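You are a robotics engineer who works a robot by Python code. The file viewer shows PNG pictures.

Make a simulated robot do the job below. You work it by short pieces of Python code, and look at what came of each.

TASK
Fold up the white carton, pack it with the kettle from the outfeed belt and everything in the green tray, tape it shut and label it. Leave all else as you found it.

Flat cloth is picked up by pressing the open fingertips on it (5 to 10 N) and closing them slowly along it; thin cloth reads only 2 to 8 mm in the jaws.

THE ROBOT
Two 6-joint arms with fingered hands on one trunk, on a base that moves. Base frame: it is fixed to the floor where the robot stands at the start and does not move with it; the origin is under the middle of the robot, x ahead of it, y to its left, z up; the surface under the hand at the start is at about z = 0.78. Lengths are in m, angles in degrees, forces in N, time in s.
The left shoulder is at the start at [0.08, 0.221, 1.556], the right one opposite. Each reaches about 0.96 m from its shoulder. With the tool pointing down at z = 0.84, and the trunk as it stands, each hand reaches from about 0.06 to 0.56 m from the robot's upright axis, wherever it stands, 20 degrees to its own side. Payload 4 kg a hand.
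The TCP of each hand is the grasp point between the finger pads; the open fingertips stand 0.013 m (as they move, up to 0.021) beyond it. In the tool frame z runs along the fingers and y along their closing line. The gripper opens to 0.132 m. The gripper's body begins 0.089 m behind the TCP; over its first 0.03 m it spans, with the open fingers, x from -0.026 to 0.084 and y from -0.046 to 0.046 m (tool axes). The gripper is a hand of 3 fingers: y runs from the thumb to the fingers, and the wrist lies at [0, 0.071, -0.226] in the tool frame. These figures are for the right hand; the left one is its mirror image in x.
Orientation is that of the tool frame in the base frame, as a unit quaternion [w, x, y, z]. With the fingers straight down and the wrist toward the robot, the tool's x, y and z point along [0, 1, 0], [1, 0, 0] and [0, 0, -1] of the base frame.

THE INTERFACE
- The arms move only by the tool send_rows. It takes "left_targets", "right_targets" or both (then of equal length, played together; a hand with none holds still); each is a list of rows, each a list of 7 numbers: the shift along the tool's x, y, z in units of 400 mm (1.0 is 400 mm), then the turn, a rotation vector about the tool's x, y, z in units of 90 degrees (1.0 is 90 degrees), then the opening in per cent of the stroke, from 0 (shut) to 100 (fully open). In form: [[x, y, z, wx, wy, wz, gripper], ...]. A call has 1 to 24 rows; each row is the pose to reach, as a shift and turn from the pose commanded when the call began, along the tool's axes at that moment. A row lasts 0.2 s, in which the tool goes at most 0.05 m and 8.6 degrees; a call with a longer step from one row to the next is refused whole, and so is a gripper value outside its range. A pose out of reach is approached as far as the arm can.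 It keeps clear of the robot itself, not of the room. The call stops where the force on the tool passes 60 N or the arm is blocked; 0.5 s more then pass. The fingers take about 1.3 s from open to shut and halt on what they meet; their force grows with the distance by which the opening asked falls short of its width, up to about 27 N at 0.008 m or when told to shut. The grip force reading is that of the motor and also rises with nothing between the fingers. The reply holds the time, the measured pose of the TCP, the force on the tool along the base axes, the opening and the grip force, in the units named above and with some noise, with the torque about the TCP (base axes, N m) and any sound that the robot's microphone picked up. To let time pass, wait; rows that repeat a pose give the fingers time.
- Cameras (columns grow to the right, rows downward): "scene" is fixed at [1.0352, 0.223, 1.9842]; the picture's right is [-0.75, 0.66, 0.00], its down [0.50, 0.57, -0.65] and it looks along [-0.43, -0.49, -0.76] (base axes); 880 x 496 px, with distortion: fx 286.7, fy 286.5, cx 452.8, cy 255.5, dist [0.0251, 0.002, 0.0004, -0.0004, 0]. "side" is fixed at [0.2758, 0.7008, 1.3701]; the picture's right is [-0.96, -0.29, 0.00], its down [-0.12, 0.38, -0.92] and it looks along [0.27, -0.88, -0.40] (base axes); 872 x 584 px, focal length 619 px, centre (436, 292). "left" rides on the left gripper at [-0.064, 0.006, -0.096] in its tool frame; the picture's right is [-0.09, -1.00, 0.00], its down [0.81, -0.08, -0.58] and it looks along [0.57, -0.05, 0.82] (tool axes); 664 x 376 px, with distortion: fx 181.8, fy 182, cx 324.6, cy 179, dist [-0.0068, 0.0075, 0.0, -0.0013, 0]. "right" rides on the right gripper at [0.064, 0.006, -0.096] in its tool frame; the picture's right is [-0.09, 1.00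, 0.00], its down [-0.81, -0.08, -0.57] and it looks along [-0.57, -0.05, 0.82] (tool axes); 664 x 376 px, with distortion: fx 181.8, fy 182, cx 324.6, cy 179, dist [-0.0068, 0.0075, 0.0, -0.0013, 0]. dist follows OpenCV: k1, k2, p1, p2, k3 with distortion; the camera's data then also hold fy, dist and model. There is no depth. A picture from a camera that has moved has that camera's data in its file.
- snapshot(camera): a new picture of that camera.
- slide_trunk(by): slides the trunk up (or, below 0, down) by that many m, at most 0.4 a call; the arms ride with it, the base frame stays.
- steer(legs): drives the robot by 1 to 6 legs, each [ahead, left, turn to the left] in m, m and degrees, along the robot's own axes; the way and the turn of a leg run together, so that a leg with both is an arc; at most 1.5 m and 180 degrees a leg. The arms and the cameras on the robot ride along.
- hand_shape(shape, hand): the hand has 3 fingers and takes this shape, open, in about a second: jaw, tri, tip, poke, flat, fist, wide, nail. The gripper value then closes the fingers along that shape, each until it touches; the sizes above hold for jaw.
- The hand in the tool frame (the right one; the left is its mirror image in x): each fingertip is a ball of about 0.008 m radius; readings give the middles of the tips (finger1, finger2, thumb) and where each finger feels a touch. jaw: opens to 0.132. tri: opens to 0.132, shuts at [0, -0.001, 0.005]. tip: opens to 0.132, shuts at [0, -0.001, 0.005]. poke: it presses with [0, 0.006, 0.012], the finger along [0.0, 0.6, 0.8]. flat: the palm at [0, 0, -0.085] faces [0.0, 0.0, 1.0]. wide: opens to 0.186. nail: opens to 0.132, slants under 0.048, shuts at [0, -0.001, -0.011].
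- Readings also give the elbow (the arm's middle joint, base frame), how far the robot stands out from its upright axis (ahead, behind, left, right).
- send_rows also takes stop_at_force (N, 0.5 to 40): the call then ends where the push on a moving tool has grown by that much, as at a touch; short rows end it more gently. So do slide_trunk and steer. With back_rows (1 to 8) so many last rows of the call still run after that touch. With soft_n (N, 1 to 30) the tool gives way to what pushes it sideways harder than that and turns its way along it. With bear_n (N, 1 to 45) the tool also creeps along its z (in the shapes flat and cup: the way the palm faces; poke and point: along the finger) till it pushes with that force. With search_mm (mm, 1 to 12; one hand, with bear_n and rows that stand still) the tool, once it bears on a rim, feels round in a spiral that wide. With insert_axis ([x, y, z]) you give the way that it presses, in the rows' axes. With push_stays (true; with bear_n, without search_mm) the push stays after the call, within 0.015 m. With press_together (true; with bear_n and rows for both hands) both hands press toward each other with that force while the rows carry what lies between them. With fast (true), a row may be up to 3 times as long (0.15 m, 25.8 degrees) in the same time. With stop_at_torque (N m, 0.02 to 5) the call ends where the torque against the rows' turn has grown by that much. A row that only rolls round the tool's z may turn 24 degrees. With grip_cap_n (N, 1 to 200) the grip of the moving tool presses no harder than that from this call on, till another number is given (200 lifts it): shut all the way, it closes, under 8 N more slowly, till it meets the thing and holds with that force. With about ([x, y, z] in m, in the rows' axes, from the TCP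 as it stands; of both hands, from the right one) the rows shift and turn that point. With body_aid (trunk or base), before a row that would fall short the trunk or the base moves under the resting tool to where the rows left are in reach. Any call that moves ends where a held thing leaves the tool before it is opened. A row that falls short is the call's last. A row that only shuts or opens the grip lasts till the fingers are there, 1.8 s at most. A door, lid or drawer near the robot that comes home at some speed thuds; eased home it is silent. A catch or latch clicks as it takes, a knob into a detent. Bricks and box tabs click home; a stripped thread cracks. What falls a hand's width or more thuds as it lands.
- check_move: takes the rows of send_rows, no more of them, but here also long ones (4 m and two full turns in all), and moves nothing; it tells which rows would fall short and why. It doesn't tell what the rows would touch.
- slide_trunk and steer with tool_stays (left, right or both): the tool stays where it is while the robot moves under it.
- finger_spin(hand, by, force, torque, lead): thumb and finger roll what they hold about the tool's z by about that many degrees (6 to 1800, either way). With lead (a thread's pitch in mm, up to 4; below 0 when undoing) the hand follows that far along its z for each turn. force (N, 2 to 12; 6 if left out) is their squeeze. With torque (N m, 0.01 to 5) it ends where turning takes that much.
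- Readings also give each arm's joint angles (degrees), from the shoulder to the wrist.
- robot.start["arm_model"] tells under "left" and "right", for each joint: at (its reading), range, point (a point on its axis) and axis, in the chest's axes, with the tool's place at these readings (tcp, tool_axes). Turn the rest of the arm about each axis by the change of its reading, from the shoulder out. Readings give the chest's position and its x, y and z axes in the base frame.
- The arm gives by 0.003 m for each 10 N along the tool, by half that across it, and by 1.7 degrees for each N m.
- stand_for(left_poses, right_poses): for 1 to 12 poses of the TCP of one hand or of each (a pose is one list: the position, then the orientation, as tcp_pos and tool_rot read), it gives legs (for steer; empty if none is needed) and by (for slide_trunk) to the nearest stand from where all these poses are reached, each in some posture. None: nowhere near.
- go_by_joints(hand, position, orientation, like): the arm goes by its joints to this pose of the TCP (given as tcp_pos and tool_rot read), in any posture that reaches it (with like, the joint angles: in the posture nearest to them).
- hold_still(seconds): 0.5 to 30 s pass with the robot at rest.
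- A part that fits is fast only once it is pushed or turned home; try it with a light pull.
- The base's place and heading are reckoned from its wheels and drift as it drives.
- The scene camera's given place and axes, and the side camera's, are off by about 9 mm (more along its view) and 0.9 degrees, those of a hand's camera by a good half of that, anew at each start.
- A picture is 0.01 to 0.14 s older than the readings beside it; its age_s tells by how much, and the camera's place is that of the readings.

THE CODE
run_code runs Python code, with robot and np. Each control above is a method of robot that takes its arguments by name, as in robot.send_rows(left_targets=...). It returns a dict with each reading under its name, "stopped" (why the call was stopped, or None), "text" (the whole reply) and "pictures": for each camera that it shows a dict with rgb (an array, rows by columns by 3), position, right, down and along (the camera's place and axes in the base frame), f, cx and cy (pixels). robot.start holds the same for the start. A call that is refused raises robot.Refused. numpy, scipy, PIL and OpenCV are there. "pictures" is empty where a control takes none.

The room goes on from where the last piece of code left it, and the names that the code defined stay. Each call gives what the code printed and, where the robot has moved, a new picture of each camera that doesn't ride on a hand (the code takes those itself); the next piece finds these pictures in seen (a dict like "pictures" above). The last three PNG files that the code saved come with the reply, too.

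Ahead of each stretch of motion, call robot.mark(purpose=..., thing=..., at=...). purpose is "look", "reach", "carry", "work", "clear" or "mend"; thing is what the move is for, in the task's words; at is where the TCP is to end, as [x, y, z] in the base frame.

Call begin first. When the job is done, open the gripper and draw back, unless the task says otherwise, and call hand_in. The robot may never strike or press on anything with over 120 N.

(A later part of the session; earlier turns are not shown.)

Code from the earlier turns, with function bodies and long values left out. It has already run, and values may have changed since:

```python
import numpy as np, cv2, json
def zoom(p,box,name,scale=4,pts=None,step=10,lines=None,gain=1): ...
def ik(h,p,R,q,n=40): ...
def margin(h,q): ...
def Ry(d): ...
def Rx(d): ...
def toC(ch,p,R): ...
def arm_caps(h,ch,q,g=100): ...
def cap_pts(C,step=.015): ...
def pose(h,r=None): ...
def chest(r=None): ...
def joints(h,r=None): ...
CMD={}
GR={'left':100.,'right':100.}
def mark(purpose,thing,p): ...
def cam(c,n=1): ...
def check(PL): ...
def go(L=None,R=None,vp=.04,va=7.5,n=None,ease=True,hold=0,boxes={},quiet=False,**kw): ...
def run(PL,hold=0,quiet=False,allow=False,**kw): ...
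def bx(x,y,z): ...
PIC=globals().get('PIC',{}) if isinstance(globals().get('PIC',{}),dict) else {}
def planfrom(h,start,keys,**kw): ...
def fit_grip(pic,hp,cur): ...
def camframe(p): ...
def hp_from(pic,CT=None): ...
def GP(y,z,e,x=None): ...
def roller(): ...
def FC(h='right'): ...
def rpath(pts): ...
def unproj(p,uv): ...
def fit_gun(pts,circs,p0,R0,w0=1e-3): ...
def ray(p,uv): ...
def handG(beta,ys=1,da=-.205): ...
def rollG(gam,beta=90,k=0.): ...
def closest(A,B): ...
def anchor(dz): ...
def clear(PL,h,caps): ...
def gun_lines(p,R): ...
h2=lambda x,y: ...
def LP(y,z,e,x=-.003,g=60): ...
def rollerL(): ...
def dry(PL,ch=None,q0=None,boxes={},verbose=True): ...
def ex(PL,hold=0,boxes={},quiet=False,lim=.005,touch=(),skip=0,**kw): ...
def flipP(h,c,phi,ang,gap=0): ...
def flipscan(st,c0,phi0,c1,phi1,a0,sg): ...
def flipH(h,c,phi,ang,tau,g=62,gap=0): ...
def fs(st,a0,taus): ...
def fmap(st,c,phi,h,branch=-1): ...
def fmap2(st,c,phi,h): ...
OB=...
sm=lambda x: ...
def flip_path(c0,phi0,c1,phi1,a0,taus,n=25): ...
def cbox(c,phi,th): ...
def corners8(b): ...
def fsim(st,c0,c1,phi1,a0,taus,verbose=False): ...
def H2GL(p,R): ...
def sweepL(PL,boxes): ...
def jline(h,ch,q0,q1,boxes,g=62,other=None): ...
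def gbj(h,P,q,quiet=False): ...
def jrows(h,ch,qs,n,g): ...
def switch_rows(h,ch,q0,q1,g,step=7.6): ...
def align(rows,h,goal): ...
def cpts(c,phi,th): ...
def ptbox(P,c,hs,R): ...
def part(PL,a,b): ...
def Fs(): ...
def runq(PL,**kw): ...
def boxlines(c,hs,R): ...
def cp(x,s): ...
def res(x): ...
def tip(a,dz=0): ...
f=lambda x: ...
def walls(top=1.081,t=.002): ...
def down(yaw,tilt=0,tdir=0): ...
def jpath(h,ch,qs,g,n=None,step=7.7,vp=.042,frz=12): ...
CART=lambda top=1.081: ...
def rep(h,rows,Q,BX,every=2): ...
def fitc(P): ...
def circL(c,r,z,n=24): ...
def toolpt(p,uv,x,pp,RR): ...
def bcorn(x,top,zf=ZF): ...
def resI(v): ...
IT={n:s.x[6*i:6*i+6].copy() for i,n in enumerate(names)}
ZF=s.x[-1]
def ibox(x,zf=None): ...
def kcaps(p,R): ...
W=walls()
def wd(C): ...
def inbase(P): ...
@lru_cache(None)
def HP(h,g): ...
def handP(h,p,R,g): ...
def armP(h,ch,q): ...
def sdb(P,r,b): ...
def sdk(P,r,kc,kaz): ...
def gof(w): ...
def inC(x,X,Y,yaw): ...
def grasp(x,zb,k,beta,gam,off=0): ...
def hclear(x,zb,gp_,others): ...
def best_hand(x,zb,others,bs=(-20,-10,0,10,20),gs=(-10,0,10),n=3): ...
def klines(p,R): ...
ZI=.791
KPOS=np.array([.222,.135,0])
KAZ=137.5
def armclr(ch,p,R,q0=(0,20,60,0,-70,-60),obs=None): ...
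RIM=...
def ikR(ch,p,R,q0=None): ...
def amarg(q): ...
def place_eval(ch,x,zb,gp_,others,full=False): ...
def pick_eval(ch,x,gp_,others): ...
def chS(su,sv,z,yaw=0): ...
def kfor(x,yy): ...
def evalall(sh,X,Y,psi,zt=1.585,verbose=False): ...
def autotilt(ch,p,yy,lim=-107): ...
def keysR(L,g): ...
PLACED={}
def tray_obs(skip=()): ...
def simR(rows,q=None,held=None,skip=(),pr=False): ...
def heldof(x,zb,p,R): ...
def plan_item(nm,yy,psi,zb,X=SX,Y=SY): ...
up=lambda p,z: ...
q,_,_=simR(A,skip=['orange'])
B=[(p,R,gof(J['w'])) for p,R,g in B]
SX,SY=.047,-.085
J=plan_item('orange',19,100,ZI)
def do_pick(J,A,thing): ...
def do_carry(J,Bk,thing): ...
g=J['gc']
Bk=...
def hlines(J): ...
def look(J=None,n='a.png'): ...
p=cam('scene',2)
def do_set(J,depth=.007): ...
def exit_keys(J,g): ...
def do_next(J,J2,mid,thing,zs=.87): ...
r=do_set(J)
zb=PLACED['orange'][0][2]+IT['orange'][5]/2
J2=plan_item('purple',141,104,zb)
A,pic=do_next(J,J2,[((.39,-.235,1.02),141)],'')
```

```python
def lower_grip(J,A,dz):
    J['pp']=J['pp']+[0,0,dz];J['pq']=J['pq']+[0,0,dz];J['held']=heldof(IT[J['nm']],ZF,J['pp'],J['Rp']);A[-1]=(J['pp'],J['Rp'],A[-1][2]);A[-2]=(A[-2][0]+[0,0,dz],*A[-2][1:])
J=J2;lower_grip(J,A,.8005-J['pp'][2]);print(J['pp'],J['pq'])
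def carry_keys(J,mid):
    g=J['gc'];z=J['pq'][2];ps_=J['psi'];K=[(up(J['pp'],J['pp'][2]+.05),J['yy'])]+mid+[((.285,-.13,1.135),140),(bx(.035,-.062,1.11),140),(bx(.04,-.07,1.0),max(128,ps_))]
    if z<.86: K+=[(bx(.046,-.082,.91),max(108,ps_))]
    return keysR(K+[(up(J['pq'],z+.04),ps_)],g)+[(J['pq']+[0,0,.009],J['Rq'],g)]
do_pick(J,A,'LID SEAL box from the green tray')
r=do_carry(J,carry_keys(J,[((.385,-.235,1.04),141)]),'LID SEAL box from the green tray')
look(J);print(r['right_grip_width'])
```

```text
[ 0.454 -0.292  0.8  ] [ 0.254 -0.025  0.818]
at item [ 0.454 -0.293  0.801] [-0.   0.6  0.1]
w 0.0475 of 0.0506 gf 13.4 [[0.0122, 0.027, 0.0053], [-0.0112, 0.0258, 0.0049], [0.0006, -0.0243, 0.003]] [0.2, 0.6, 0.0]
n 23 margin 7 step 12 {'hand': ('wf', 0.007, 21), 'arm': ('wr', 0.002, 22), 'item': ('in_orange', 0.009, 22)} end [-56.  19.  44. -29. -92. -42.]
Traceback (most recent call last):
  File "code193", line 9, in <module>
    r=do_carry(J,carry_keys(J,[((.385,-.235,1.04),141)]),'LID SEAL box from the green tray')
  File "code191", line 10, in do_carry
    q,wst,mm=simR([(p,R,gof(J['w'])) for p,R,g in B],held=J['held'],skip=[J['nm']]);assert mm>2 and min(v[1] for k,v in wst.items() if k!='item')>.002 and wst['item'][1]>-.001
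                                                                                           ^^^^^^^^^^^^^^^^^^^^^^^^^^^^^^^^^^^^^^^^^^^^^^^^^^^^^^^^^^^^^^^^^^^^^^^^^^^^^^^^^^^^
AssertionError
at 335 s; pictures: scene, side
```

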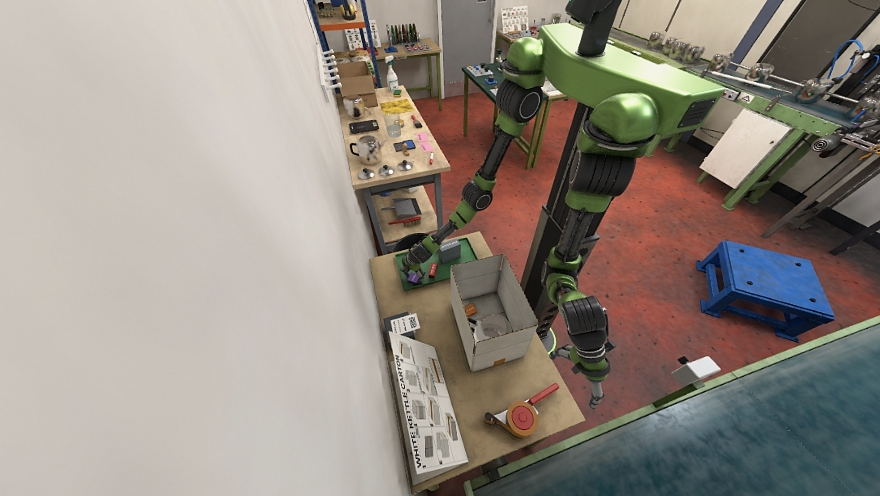

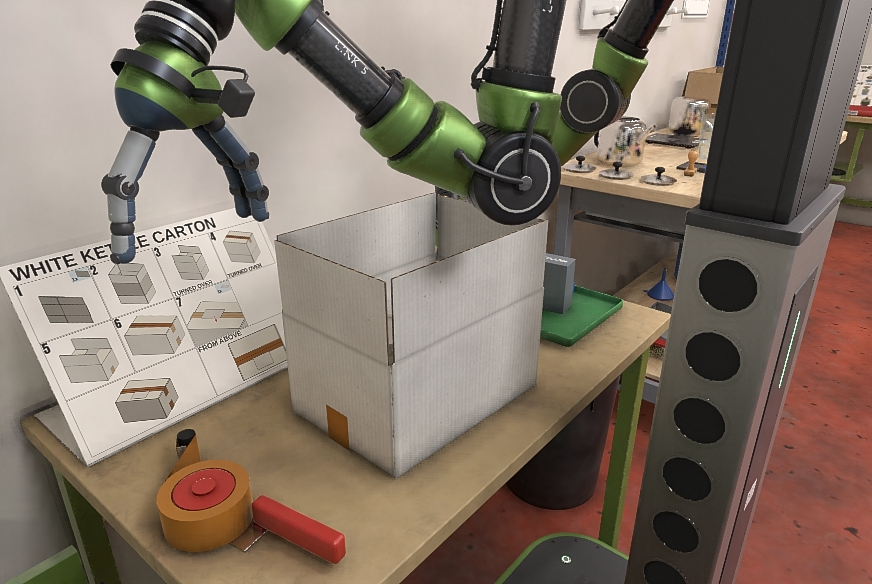

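```python
J['psi']=99;J['Rq']=down(99)
r=do_carry(J,carry_keys(J,[((.385,-.235,1.04),141)]),'LID SEAL box from the green tray')
look(J);print(r['right_grip_width']);assert r['right_grip_width']>.04
p=cam('scene',2);zoom(p,(430,190,600,350),'c.png',5,step=0,lines=boxlines(*CART()))
```

```text
n 23 margin 7 step 12 {'hand': ('wf', 0.006, 21), 'arm': ('wr', 0.005, 22), 'item': ('in_orange', 0.009, 22)} end [-55.  20.  42. -26. -94. -38.]
left [0.142 0.452 1.189] z [-0.   -0.01 -1.  ] y [ 0.15 -0.99  0.01] F [-0.1 -0.7 -0.9]  T [ 0.   -0.03  0.02] w 0.1223 gf 0.1 q [  58.    1.  133.  -25. -101. -152.]
right [ 0.255 -0.026  0.829] z [-0.01 -0.   -1.  ] y [-0.16  0.99 -0.  ] F [-0.5  0.4  0.1]  T [0.   0.   0.02] w 0.0473 gf 14.1 q [-55.  20.  43. -26. -94. -38.]
t 341.0 ['right_touch: [[0.0111, 0.0255, 0.0052], [-0.012, 0.0262, 0.0045], [0.0, -0.0264, 0.0043]]']
0.0473
at 341 s; pictures: scene, side, a.png, c.png
```

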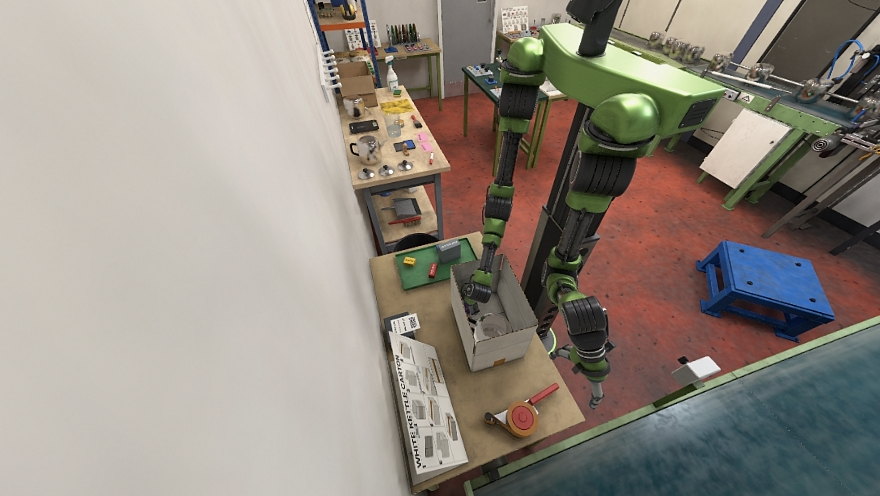

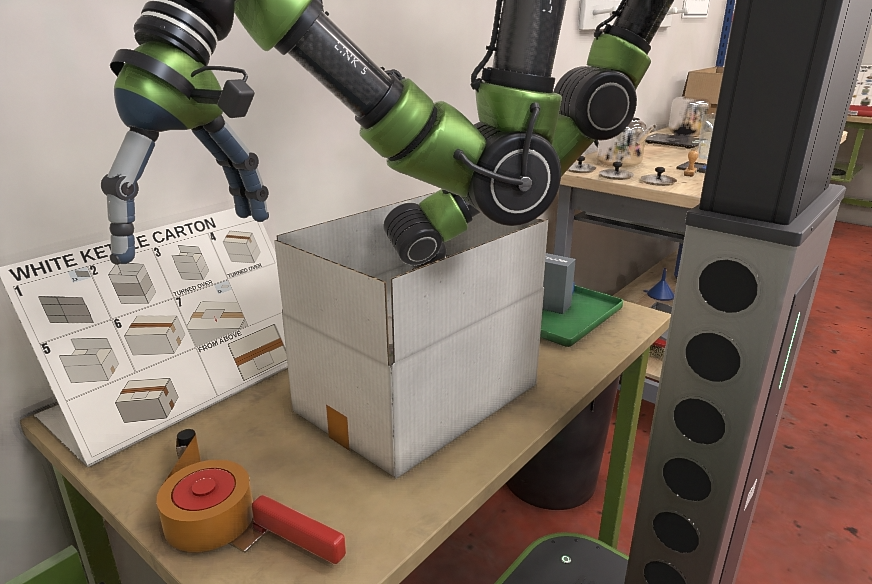

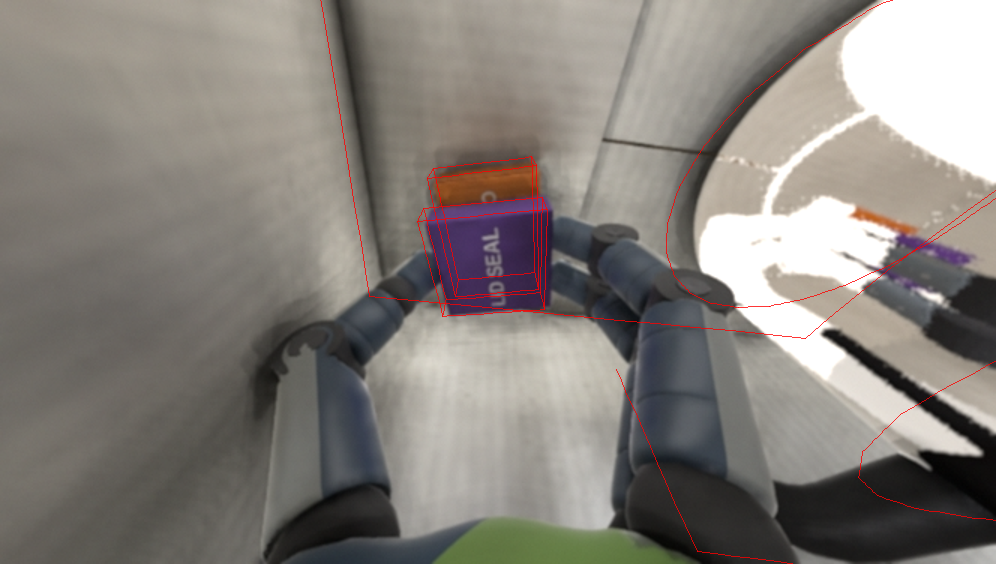

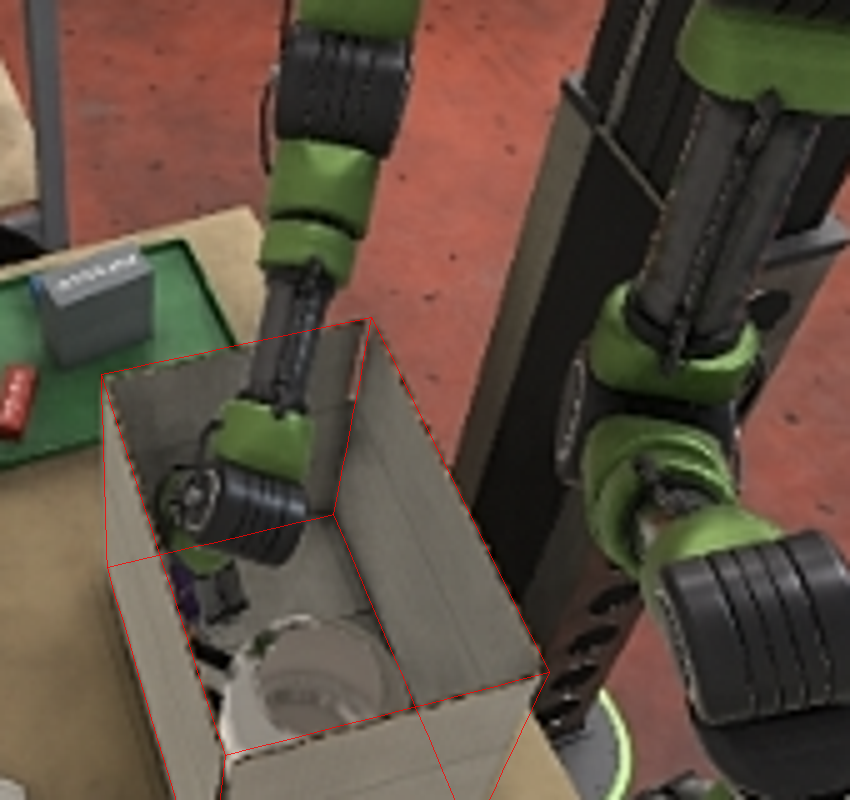

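```python
def top_of(n): return PLACED[n][0][2]+IT[n][5]/2
r=do_set(J);assert r['stopped']
J2=plan_item('yellow',147,100,top_of('purple'))
A,pic=do_next(J,J2,[((.385,-.30,1.02),145)],'')
J=J2;do_pick(J,A,'FILTER box from the green tray')
r=do_carry(J,carry_keys(J,[((.38,-.29,1.04),144)]),'FILTER box from the green tray')
look(J);print(r['right_grip_width']);assert r['right_grip_width']>.045
```

```text
set: stopped in row 4 (right hand): the force [ 0.256 -0.025  0.821] dz 0.0036 [-0.7, -1.3, 0.7] 0.0469
n 25 margin 8 step 12 {'hand': ('wf', 0.004, 0), 'arm': ('wr', 0.008, 0)} end [   5.   14.   48.  -36.  -30. -126.]
at item [ 0.451 -0.405  0.808] [ 0.6 -0.1  0. ]
w 0.0514 of 0.0557 gf 14.0 [[0.0113, 0.0275, 0.0052], [-0.0117, 0.0291, 0.0047], [-0.0004, -0.0258, 0.0035]] [0.3, -0.4, -0.4]
n 24 margin 8 step 11 {'hand': ('wf', 0.006, 22), 'arm': ('wr', 0.009, 23), 'item': ('in_purple', 0.009, 23)} end [-55.  18.  51. -27. -99. -42.]
left [0.144 0.451 1.189] z [-0. -0. -1.] y [ 0.14 -0.99  0.  ] F [ 0.4 -0.3  0.2]  T [0. 0. 0.] w 0.1223 gf 0.0 q [  58.    1.  133.  -25. -101. -152.]
right [ 0.253 -0.026  0.849] z [ 0. -0. -1.] y [-0.17  0.99 -0.  ] F [-0.1 -0.7 -0.7]  T [ 0.01 -0.01  0.  ] w 0.0504 gf 13.4 q [-56.  17.  53. -27. -99. -41.]
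t 355.6 ['right_touch: [[0.0121, 0.0285, 0.0058], [-0.012, 0.0274, 0.0053], [0.0003, -0.0271, 0.0042]]']
0.0504
at 356 s; pictures: scene, side, b.png, a.png
```

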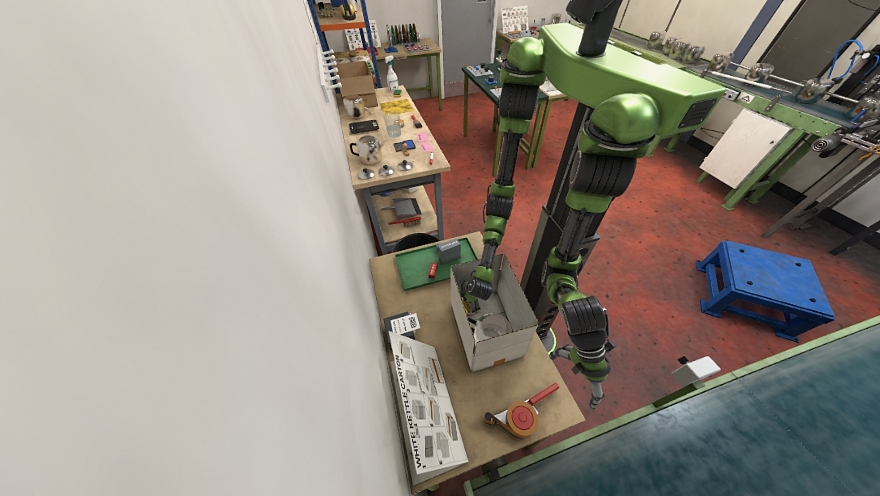

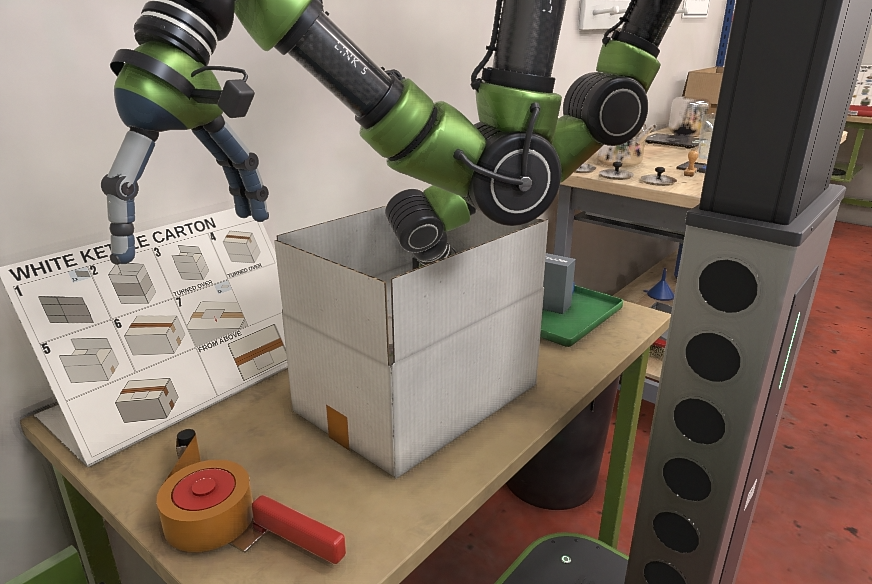

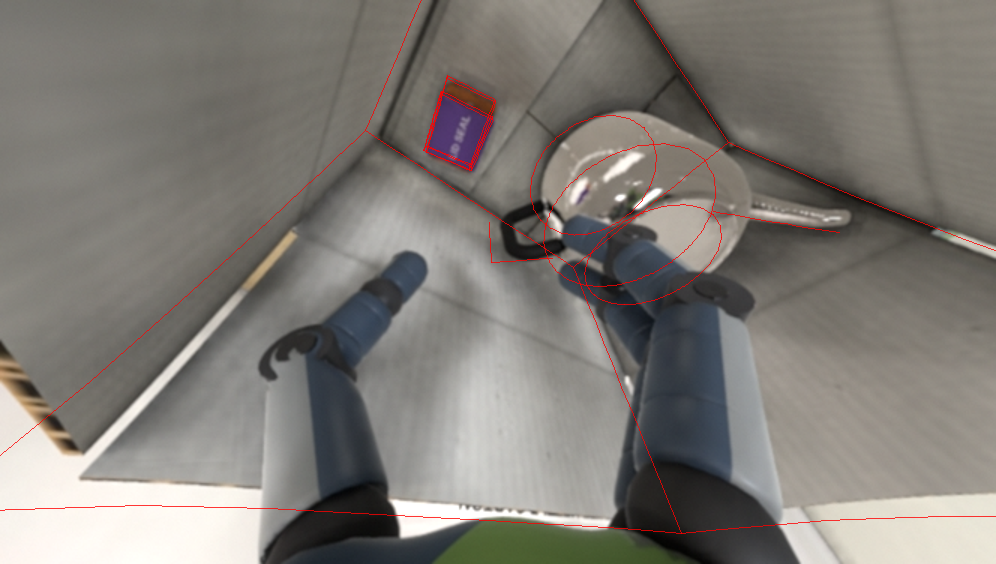

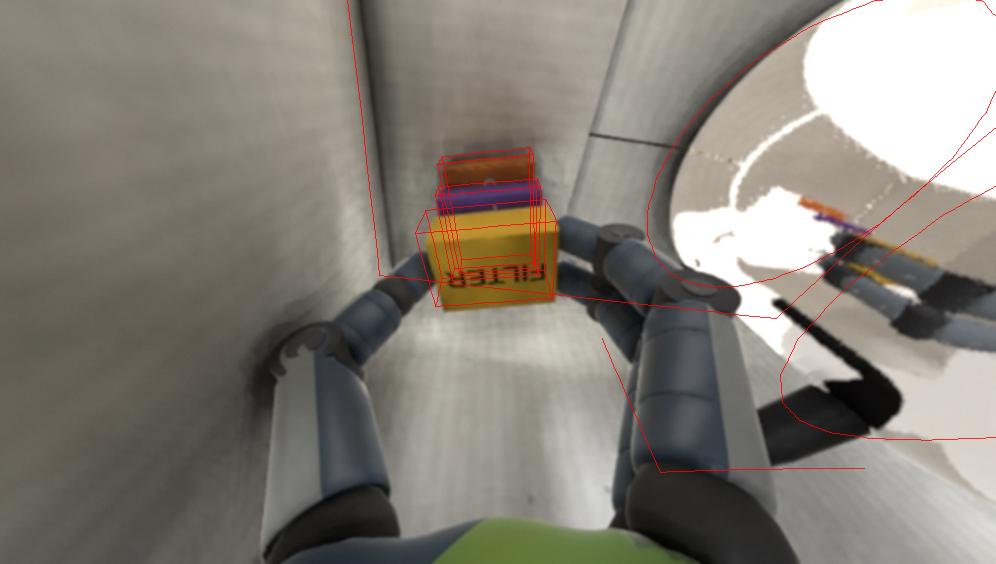

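```python
r=do_set(J);assert r['stopped']
J2=plan_item('red',152,106,top_of('yellow'),X=SX+.001,Y=SY)
A,pic=do_next(J,J2,[((.335,-.25,1.02),148)],'',zs=.90)
J=J2;do_pick(J,A,'POLISH box from the green tray')
r=do_carry(J,carry_keys(J,[((.335,-.255,1.03),148)]),'POLISH box from the green tray')
look(J);print(r['right_grip_width']);assert r['right_grip_width']>.02
```

```text
set: stopped in row 4 (right hand): the force [ 0.252 -0.026  0.843] dz 0.0022 [-0.0, 0.6, 0.2] 0.0504
n 23 margin 7 step 9 {'hand': ('wr', 0.006, 0), 'arm': ('wr', 0.007, 0)} end [ -11.   -5.   72.  -38.  -41. -117.]
at item [ 0.351 -0.307  0.81 ] [ 0.3 -0.4 -0.1]
w 0.029 of 0.0296 gf 13.6 [[0.0115, 0.0161, 0.0047], [-0.0119, 0.0156, 0.0043], [0.0, -0.0138, 0.0033]] [-0.5, -0.4, -0.6]
n 21 margin 8 step 9 {'hand': ('wf', 0.01, 20), 'arm': ('wr', 0.02, 20), 'item': ('in_yellow', 0.009, 20)} end [ -56.   14.   61.  -30. -102.  -49.]
left [0.143 0.451 1.189] z [-0.   -0.01 -1.  ] y [ 0.15 -0.99  0.01] F [-0.4 -0.2 -0.2]  T [0. 0. 0.] w 0.1223 gf 0.1 q [  58.    1.  133.  -25. -100. -152.]
right [ 0.253 -0.021  0.878] z [ 0.  0. -1.] y [-0.28  0.96  0.  ] F [ 0.1  0.  -0.4]  T [-0.    0.03  0.  ] w 0.028 gf 13.9 q [ -57.   14.   62.  -30. -102.  -49.]
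t 368.9 ['right_touch: [[0.0106, 0.0148, 0.0037], [-0.0122, 0.0151, 0.0049], [0.0004, -0.0156, 0.0031]]']
0.028
at 369 s; pictures: scene, side, b.png, a.png
```

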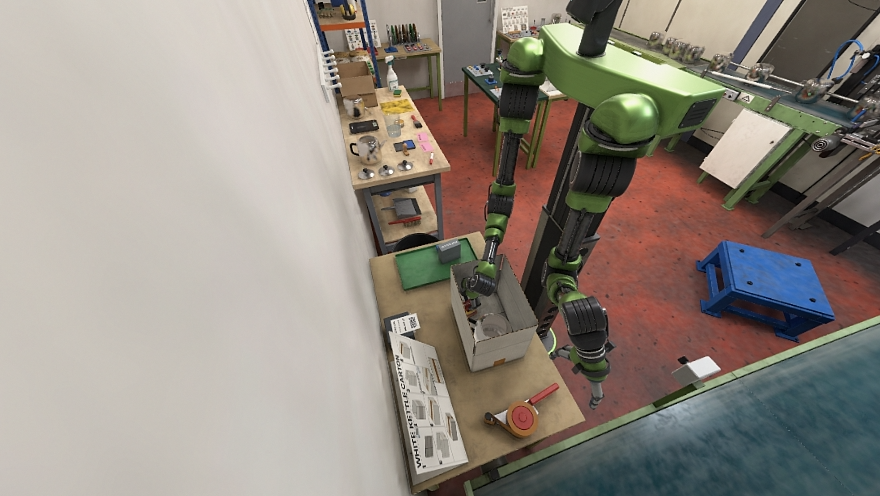

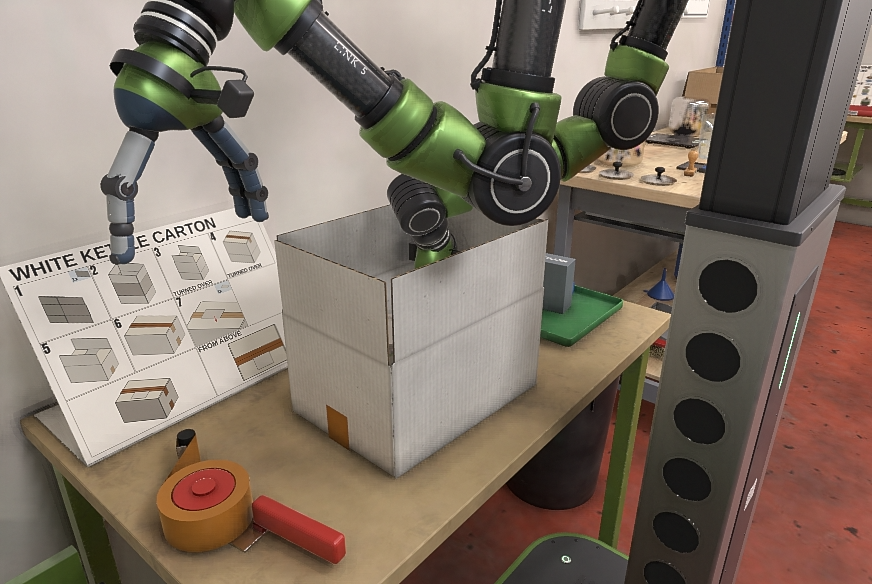

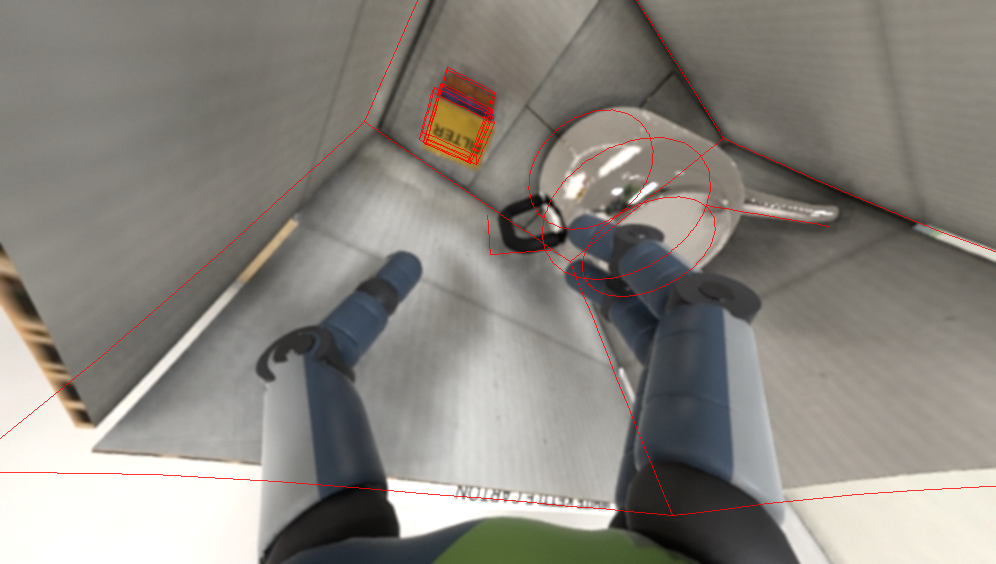

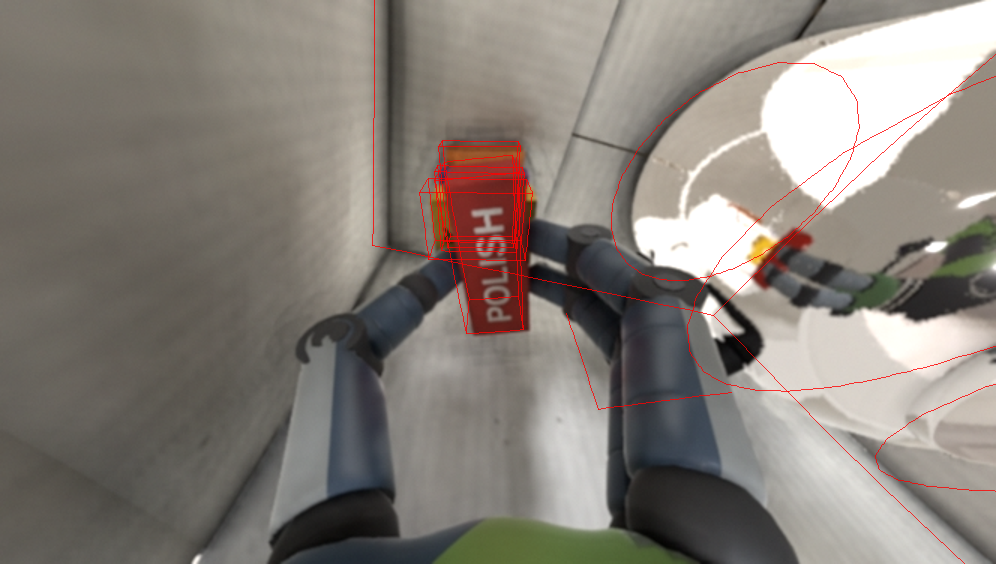

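```python
r=do_set(J);assert r['stopped'];print(top_of('red'))
ch=chest();xg=IT['gray'];ZI=.789;out=[];oth=list(PLACED.values())
def itemclr(xs):
    P=bcorn(xs,0,ZI);G=np.vstack([np.linspace(P[i],P[(i+1)%4],8)+[0,0,z] for i in range(4) for z in(.01,.04,.07,.10)]);r0=np.zeros(len(G))
    return min([sdb(G,r0,b) for b in list(W.values())+oth]+[sdk(G,r0,KPOS,KAZ)])
for k in(1,2):
  for be in(-15,0,15):
    for ga in(-20,-10,0,10,20):
        pe=pick_eval(ch,xg,(k,be,ga,0),[ibox(IT[n]) for n in('blue','black')])
        if pe['m']<6 or pe['h']<.005 or pe['top']>-.004: continue
        for psi in((140,155,170,185) if k==1 else (76,86,96,106)):
            for X in(-.065,-.05,-.04):
                for Y in(-.09,-.075):
                    xs=np.array([*bx(X,Y,0)[:2],psi-90*k,*xg[3:6]]);ic=itemclr(xs)
                    if ic<.008: continue
                    pl=place_eval(ch,xs,ZI,(k,be,ga,0),oth);out.append((round(min(ic,pl['h'],pl['a']),3),k,be,ga,psi,X,Y,round(ic,3),round(float(pl['h']),3),round(pl['a'],3),round(float(pl['m'])),round(float(pe['m']))))
for o in sorted([o for o in out if o[-2]>=5],reverse=True)[:14]: print(o)
```

```text
set: stopped in row 4 (right hand): the force [ 0.254 -0.021  0.871] dz 0.0013 [0.7, -0.0, 0.7] 0.0277
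0.8720001221285624
(0.01, 1, 15, -10, 140, -0.04, -0.075, 0.017, 0.01, 0.02, 18, 26)
(0.01, 1, 15, -10, 140, -0.05, -0.075, 0.01, 0.015, 0.016, 17, 26)
(0.01, 1, 15, -10, 140, -0.05, -0.09, 0.01, 0.015, 0.014, 17, 26)
(0.01, 1, 15, -20, 140, -0.05, -0.075, 0.01, 0.011, 0.011, 21, 28)
(0.008, 1, 15, -20, 185, -0.04, -0.075, np.float64(0.017), 0.008, 0.015, 36, 28)
(0.007, 1, 15, -10, 155, -0.04, -0.09, 0.012, 0.007, 0.009, 23, 26)
(np.float64(0.005), 1, 15, -20, 185, -0.05, -0.075, np.float64(0.021), 0.005, 0.006, 35, 28)
(np.float64(0.005), 1, 15, -20, 155, -0.05, -0.09, 0.012, 0.005, 0.009, 25, 28)
(0.003, 1, 15, -20, 155, -0.05, -0.075, 0.019, 0.003, 0.014, 25, 28)
(0.003, 1, 15, -20, 140, -0.04, -0.075, 0.017, 0.003, 0.012, 22, 28)
(np.float64(0.003), 1, 0, -20, 185, -0.04, -0.075, np.float64(0.017), 0.003, 0.005, 46, 42)
(np.float64(0.003), 1, 0, -20, 185, -0.05, -0.075, np.float64(0.021), 0.003, 0.005, 45, 42)
(0.002, 1, 15, -10, 155, -0.04, -0.075, np.float64(0.022), 0.002, 0.009, 23, 26)
(0.002, 1, 15, -20, 185, -0.05, -0.09, 0.015, 0.002, 0.006, 35, 28)
at 370 s; pictures: scene, side
```

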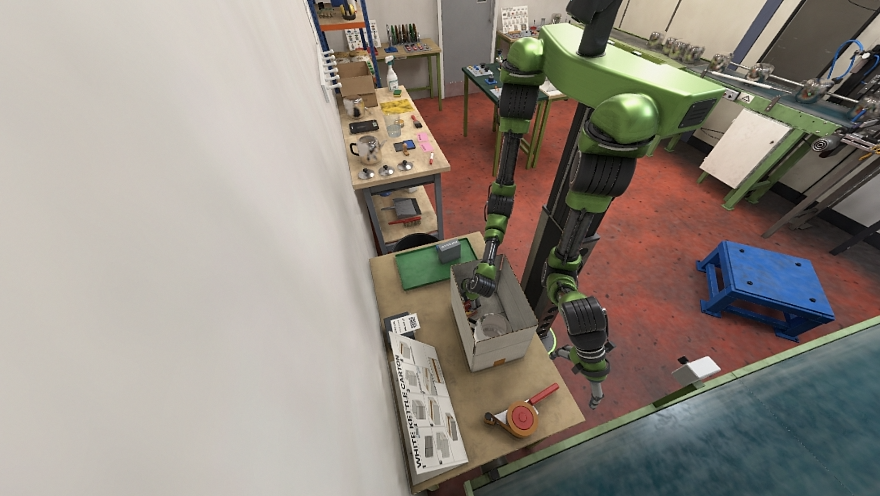

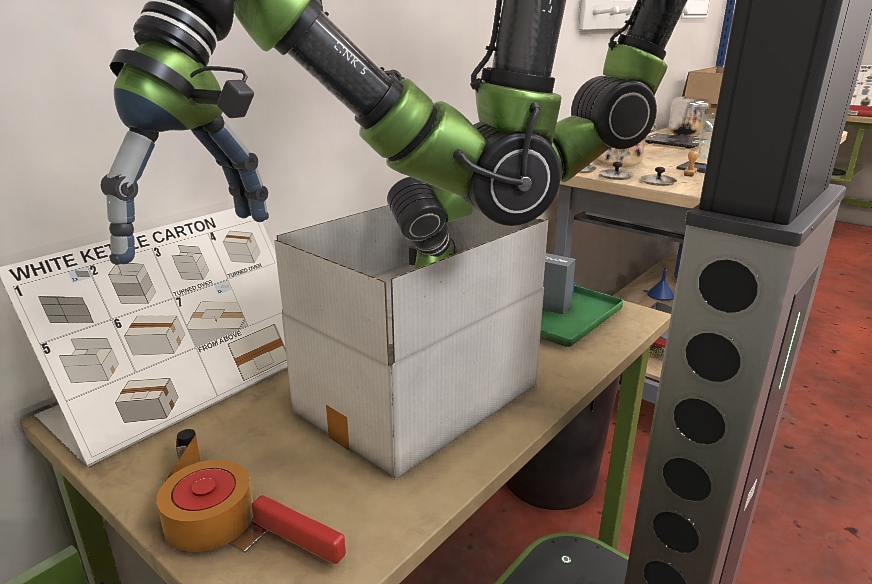

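```python
def autotilt(ch,p,yy,lim=-107,rel=np.eye(3)):
    sh=ch[0]+ch[1]@np.array([.074,-.221,0]);az=np.degrees(np.arctan2(p[1]-sh[1],p[0]-sh[0]))
    for t in range(0,45,2):
        R=down(yy,t,az)@rel;q,e=ikR(ch,p,R)
        if e<1e-3 and np.degrees(q[4])>lim: return R,t
    return R,99
def keysR(L,g,rel=np.eye(3)): 
    ch=chest();o=[]
    for k in L:
        R,t=autotilt(ch,np.array(k[0],float),k[1],rel=rel);o.append((np.array(k[0],float),R,k[2] if len(k)>2 else g))
    return o
def plan_item(nm,yy,psi,zb,X=SX,Y=SY,be=0,ga=0,off=0):
    x=IT[nm];k=kfor(x,yy);pp,Rp,go_,_=grasp(x,ZF,k,be,ga,off);w=x[3] if k%2==0 else x[4]
    xs=np.array([*bx(X,Y,0)[:2],psi-90*k,*x[3:6]]);pq,Rq,_,_=grasp(xs,zb,k,be,ga,off)
    return dict(nm=nm,pp=pp,Rp=Rp,yy=x[2]+90*k-(360 if x[2]+90*k>270 else 0),go=go_,gc=gof(w-.014),w=w,pq=pq,Rq=Rq,psi=psi,xs=xs,zb=zb,held=heldof(x,ZF,pp,Rp),rel=Ry(be)@Rx(ga))
JG=plan_item('gray',99,140,ZI,X=-.044,Y=-.08,be=15,ga=-10);JG['go']=gof(.066);print(JG['pp'],JG['pq'],JG['Rp'][:,2],JG['Rq'][:,2])
g=J['go'];p,R=CMD['right']
K=keysR([(up(p,p[2]+.035),J['psi']),(bx(.04,-.07,1.0),128),(bx(.035,-.062,1.10),138),((.265,-.13,1.12),135)],g)+keysR([((.245,-.29,1.04),112),(up(JG['pp'],.94),JG['yy'])],JG['go'],JG['rel'])+[(JG['pp'],JG['Rp'],JG['go'])]
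rowsG=[(p,R,g)]+planfrom('right',(p,R,g),K,vp=.042,va=7.5,ease=True)
q,wst,mm=simR(rowsG,skip=['red','gray'])
BkG=keysR([(up(JG['pp'],.94),JG['yy']),((.24,-.32,1.08),118),((.235,-.20,1.19),140),((.21,-.09,1.205),150),(bx(-.015,-.065,1.19),148),(bx(-.03,-.072,1.09),142),(bx(-.041,-.078,1.0),140)],JG['gc'],JG['rel'])+[(up(JG['pq'],.94),JG['Rq'],JG['gc']),(JG['pq']+[0,0,.012],JG['Rq'],JG['gc'])]
B=planfrom('right',(JG['pp'],JG['Rp'],JG['gc']),BkG,vp=.042,va=7.5,ease=True)
_=simR([(p,R,gof(JG['w'])) for p,R,g in B],q,held=JG['held'],skip=['gray'],pr=True)
```

```text
[ 0.241 -0.37   0.877] [ 0.163 -0.009  0.88 ] [-0.278  0.133 -0.951] [-0.297 -0.084 -0.951]
n 21 margin 8 step 9 {'hand': ('wf', 0.007, 0), 'arm': ('wr', 0.017, 0)} end [   1.   -8.   87.  -32.  -89. -100.]
0 [ 0.241 -0.37   0.896] [   1.   -9.   91.  -32.  -91. -102.] {'hand': ('blue', 0.063), 'arm': ('wr', 0.167), 'item': ('blue', 0.024)}
1 [ 0.241 -0.37   0.931] [   1.  -10.   98.  -32.  -96. -105.] {'hand': ('blue', 0.098), 'arm': ('wr', 0.175), 'item': ('blue', 0.034)}
2 [ 0.24  -0.359  0.97 ] [  -2.  -12.  107.  -33. -100. -108.] {'hand': ('blue', 0.138), 'arm': ('wr', 0.178), 'item': ('blue', 0.07)}
3 [ 0.24  -0.346  1.008] [  -6.  -14.  115.  -34. -102. -111.] {'hand': ('blue', 0.179), 'arm': ('wr', 0.185), 'item': ('black', 0.104)}
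4 [ 0.24  -0.332  1.047] [ -10.  -15.  123.  -35. -104. -115.] {'hand': ('wr', 0.176), 'arm': ('wr', 0.201), 'item': ('black', 0.135)}
5 [ 0.24  -0.317  1.083] [ -14.  -16.  130.  -36. -106. -118.] {'hand': ('wr', 0.168), 'arm': ('wn', 0.218), 'item': ('wr', 0.164)}
6 [ 0.239 -0.295  1.103] [ -19.  -19.  135.  -36. -103. -115.] {'hand': ('wr', 0.153), 'arm': ('wn', 0.229), 'item': ('wr', 0.136)}
7 [ 0.238 -0.274  1.123] [ -24.  -22.  140.  -36. -101. -112.] {'hand': ('wr', 0.136), 'arm': ('wn', 0.239), 'item': ('wr', 0.108)}
8 [ 0.237 -0.252  1.142] [ -30.  -24.  144.  -38.  -98. -108.] {'hand': ('wr', 0.124), 'arm': ('wn', 0.248), 'item': ('wr', 0.081)}
9 [ 0.236 -0.23   1.162] [ -36.  -26.  146.  -40.  -95. -104.] {'hand': ('wr', 0.117), 'arm': ('wr', 0.25), 'item': ('wr', 0.061)}
10 [ 0.235 -0.208  1.182] [ -43.  -28.  146.  -43.  -92. -100.] {'hand': ('wr', 0.116), 'arm': ('wr', 0.24), 'item': ('wr', 0.064)}
11 [ 0.229 -0.176  1.193] [ -49.  -25.  146.  -44.  -94. -100.] {'hand': ('wr', 0.11), 'arm': ('wr', 0.242), 'item': ('wr', 0.046)}
12 [ 0.22  -0.136  1.199] [ -53.  -19.  146.  -42. -100. -103.] {'hand': ('wr', 0.101), 'arm': ('wn', 0.235), 'item': ('wr', 0.025)}
13 [ 0.211 -0.097  1.204] [ -57.  -13.  146.  -40. -104. -106.] {'hand': ('wr', 0.105), 'arm': ('wn', 0.213), 'item': ('wr', 0.017)}
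14 [ 0.203 -0.057  1.2  ] [ -60.   -9.  142.  -38. -106. -102.] {'hand': ('wr', 0.106), 'arm': ('wn', 0.193), 'item': ('wr', 0.035)}
15 [ 0.195 -0.017  1.193] [ -63.   -6.  138.  -35. -107.  -97.] {'hand': ('wr', 0.114), 'arm': ('wr', 0.175), 'item': ('wr', 0.076)}
16 [0.187 0.003 1.171] [ -64.   -5.  133.  -33. -106.  -93.] {'hand': ('wn', 0.097), 'arm': ('wn', 0.163), 'item': ('wn', 0.076)}
17 [0.181 0.    1.131] [ -64.   -5.  127.  -32. -107.  -90.] {'hand': ('wn', 0.063), 'arm': ('wn', 0.154), 'item': ('wr', 0.046)}
18 [ 0.175 -0.002  1.09 ] [ -63.   -5.  121.  -30. -106.  -87.] {'hand': ('wn', 0.04), 'arm': ('wn', 0.141), 'item': ('wn', 0.028)}
19 [ 0.17  -0.005  1.05 ] [ -63.   -4.  113.  -29. -107.  -86.] {'hand': ('wn', 0.032), 'arm': ('wn', 0.117), 'item': ('wn', 0.023)}
20 [ 0.165 -0.007  1.009] [ -63.   -1.  104.  -28. -107.  -84.] {'hand': ('wr', 0.018), 'arm': ('wr', 0.092), 'item': ('wn', 0.017)}
21 [ 0.163 -0.008  0.976] [ -63.    3.   94.  -27. -108.  -85.] {'hand': ('wr', 0.013), 'arm': ('wr', 0.069), 'item': ('kettle', 0.012)}
22 [ 0.163 -0.009  0.944] [ -63.    7.   82.  -27. -108.  -85.] {'hand': ('wr', 0.022), 'arm': ('wr', 0.05), 'item': ('wn', 0.016)}
23 [ 0.163 -0.009  0.911] [ -63.    9.   74.  -26. -103.  -82.] {'hand': ('wr', 0.025), 'arm': ('wr', 0.033), 'item': ('wn', 0.016)}
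24 [ 0.163 -0.009  0.892] [ -63.   10.   69.  -26. -100.  -81.] {'hand': ('in_red', 0.023), 'arm': ('wr', 0.024), 'item': ('wn', 0.016)}
n 25 margin -27 step 12 {'hand': ('wr', 0.013, 21), 'arm': ('wr', 0.024, 24), 'item': ('kettle', 0.012, 21)} end [ -63.   10.   69.  -26. -100.  -81.]
at 370 s; pictures: none, as the robot has not moved
```

```python
BkG=keysR([(up(JG['pp'],.93),JG['yy']),((.29,-.32,1.07),120),((.325,-.20,1.185),142),((.275,-.07,1.205),150),(bx(-.005,-.06,1.18),147),(bx(-.03,-.072,1.09),142),(bx(-.041,-.079,1.0),140)],JG['gc'],JG['rel'])+[(up(JG['pq'],.94),JG['Rq'],JG['gc']),(JG['pq']+[0,0,.012],JG['Rq'],JG['gc'])]
B=planfrom('right',(JG['pp'],JG['Rp'],JG['gc']),BkG,vp=.042,va=7.5,ease=True)
_=simR([(p,R,gof(JG['w'])) for p,R,g in B],q,held=JG['held'],skip=['gray'],pr=True)
```

```text
0 [ 0.241 -0.37   0.896] [   1.   -9.   91.  -32.  -91. -102.] {'hand': ('blue', 0.064), 'arm': ('wr', 0.167), 'item': ('blue', 0.024)}
1 [ 0.241 -0.37   0.931] [   0.  -10.   98.  -32.  -96. -105.] {'hand': ('blue', 0.098), 'arm': ('wr', 0.175), 'item': ('blue', 0.035)}
2 [ 0.254 -0.356  0.969] [  -3.  -10.  105.  -33.  -99. -109.] {'hand': ('blue', 0.137), 'arm': ('wf', 0.172), 'item': ('blue', 0.067)}
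3 [ 0.267 -0.343  1.006] [  -6.   -9.  110.  -34. -102. -114.] {'hand': ('blue', 0.177), 'arm': ('wf', 0.179), 'item': ('black', 0.101)}
4 [ 0.28  -0.33   1.043] [  -9.   -8.  115.  -35. -104. -119.] {'hand': ('wr', 0.171), 'arm': ('wf', 0.193), 'item': ('black', 0.134)}
5 [ 0.292 -0.312  1.078] [ -13.   -6.  120.  -36. -106. -123.] {'hand': ('wr', 0.158), 'arm': ('wr', 0.198), 'item': ('wf', 0.158)}
6 [ 0.301 -0.282  1.106] [ -18.   -6.  124.  -36. -107. -124.] {'hand': ('wr', 0.138), 'arm': ('wr', 0.195), 'item': ('wf', 0.126)}
7 [ 0.31  -0.253  1.134] [ -23.   -5.  128.  -37. -107. -125.] {'hand': ('wr', 0.118), 'arm': ('wr', 0.192), 'item': ('wr', 0.096)}
8 [ 0.318 -0.224  1.162] [ -28.   -3.  131.  -38. -106. -126.] {'hand': ('wr', 0.108), 'arm': ('wr', 0.188), 'item': ('wf', 0.072)}
9 [ 0.322 -0.192  1.186] [ -32.   -1.  133.  -39. -106. -127.] {'hand': ('wr', 0.107), 'arm': ('wr', 0.184), 'item': ('wr', 0.064)}
10 [ 0.307 -0.154  1.192] [ -38.   -1.  134.  -39. -106. -123.] {'hand': ('wr', 0.1), 'arm': ('wr', 0.179), 'item': ('wf', 0.029)}
11 [ 0.292 -0.115  1.198] [ -44.   -1.  135.  -39. -106. -119.] {'hand': ('wr', 0.1), 'arm': ('wr', 0.173), 'item': ('wr', 0.015)}
12 [ 0.278 -0.077  1.204] [ -49.   -1.  135.  -39. -106. -115.] {'hand': ('wr', 0.109), 'arm': ('wn', 0.167), 'item': ('wf', 0.022)}
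13 [ 0.252 -0.046  1.197] [ -54.   -1.  134.  -37. -107. -108.] {'hand': ('wf', 0.105), 'arm': ('wn', 0.163), 'item': ('wf', 0.031)}
14 [ 0.224 -0.016  1.188] [ -59.   -2.  133.  -35. -107. -101.] {'hand': ('wf', 0.107), 'arm': ('wr', 0.16), 'item': ('wf', 0.054)}
15 [0.199 0.007 1.173] [ -63.   -3.  131.  -33. -107.  -94.] {'hand': ('wn', 0.105), 'arm': ('wn', 0.156), 'item': ('wf', 0.072)}
16 [0.187 0.003 1.134] [ -63.   -4.  127.  -32. -107.  -90.] {'hand': ('wn', 0.07), 'arm': ('wn', 0.151), 'item': ('wr', 0.05)}
17 [ 0.176 -0.002  1.094] [ -63.   -5.  122.  -30. -106.  -87.] {'hand': ('wn', 0.042), 'arm': ('wn', 0.142), 'item': ('wn', 0.03)}
18 [ 0.17  -0.005  1.053] [ -63.   -4.  114.  -29. -107.  -86.] {'hand': ('wn', 0.032), 'arm': ('wn', 0.119), 'item': ('wn', 0.023)}
19 [ 0.165 -0.008  1.011] [ -63.   -2.  105.  -28. -107.  -84.] {'hand': ('wr', 0.019), 'arm': ('wn', 0.093), 'item': ('wn', 0.017)}
20 [ 0.163 -0.009  0.977] [ -63.    2.   94.  -27. -108.  -85.] {'hand': ('wr', 0.012), 'arm': ('wr', 0.07), 'item': ('kettle', 0.012)}
21 [ 0.163 -0.009  0.945] [ -63.    7.   82.  -27. -108.  -85.] {'hand': ('wr', 0.022), 'arm': ('wr', 0.05), 'item': ('wn', 0.016)}
22 [ 0.163 -0.009  0.911] [ -63.    9.   74.  -26. -103.  -82.] {'hand': ('wr', 0.025), 'arm': ('wr', 0.033), 'item': ('wn', 0.016)}
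23 [ 0.163 -0.009  0.892] [ -63.   10.   69.  -26. -100.  -81.] {'hand': ('in_red', 0.023), 'arm': ('wr', 0.024), 'item': ('wn', 0.016)}
n 24 margin 7 step 12 {'hand': ('wr', 0.012, 20), 'arm': ('wr', 0.024, 23), 'item': ('kettle', 0.012, 20)} end [ -63.   10.   69.  -26. -100.  -81.]
at 370 s; pictures: none, as the robot has not moved
```

```python
t=check({'right':rowsG});assert t.startswith('every row'),t
i=next(i for i,r_ in enumerate(rowsG) if r_[0][2]>.99)
mark('clear','POLISH box',rowsG[i][0]);r=run({'right':rowsG[:i+1]},quiet=True);look(None,'b.png');assert np.linalg.norm(Fs()['right'])<3
J=JG;do_pick(J,rowsG[i+1:],'KETTLE LID box from the green tray')
B=planfrom('right',(J['pp'],J['Rp'],J['gc']),BkG,vp=.042,va=7.5,ease=True)
mark('carry','KETTLE LID box from the green tray',J['pq']);t=check({'right':B});assert t.startswith('every row'),t
r=run({'right':B[:4]},quiet=True);print(r['right_grip_width'],Fs(),r['right_torque']);look(J,'c.png');PIC['trayG']=cam('right',2)
```

```text
at item [ 0.238 -0.369  0.878] [-0.1 -0.5 -0.3]
w 0.0471 of 0.0492 gf 14.1 [[0.0126, 0.0252, 0.0042], [-0.0122, 0.0261, 0.0043], [-0.0002, -0.0253, 0.0043]] [-0.1, 0.9, 0.1]
0.0467 {'left': [-0.6, -1.0, -0.1], 'right': [-0.4, 0.3, -1.5]} [0.02, 0.02, -0.03]
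at 379 s; pictures: scene, side, b.png, c.png
```

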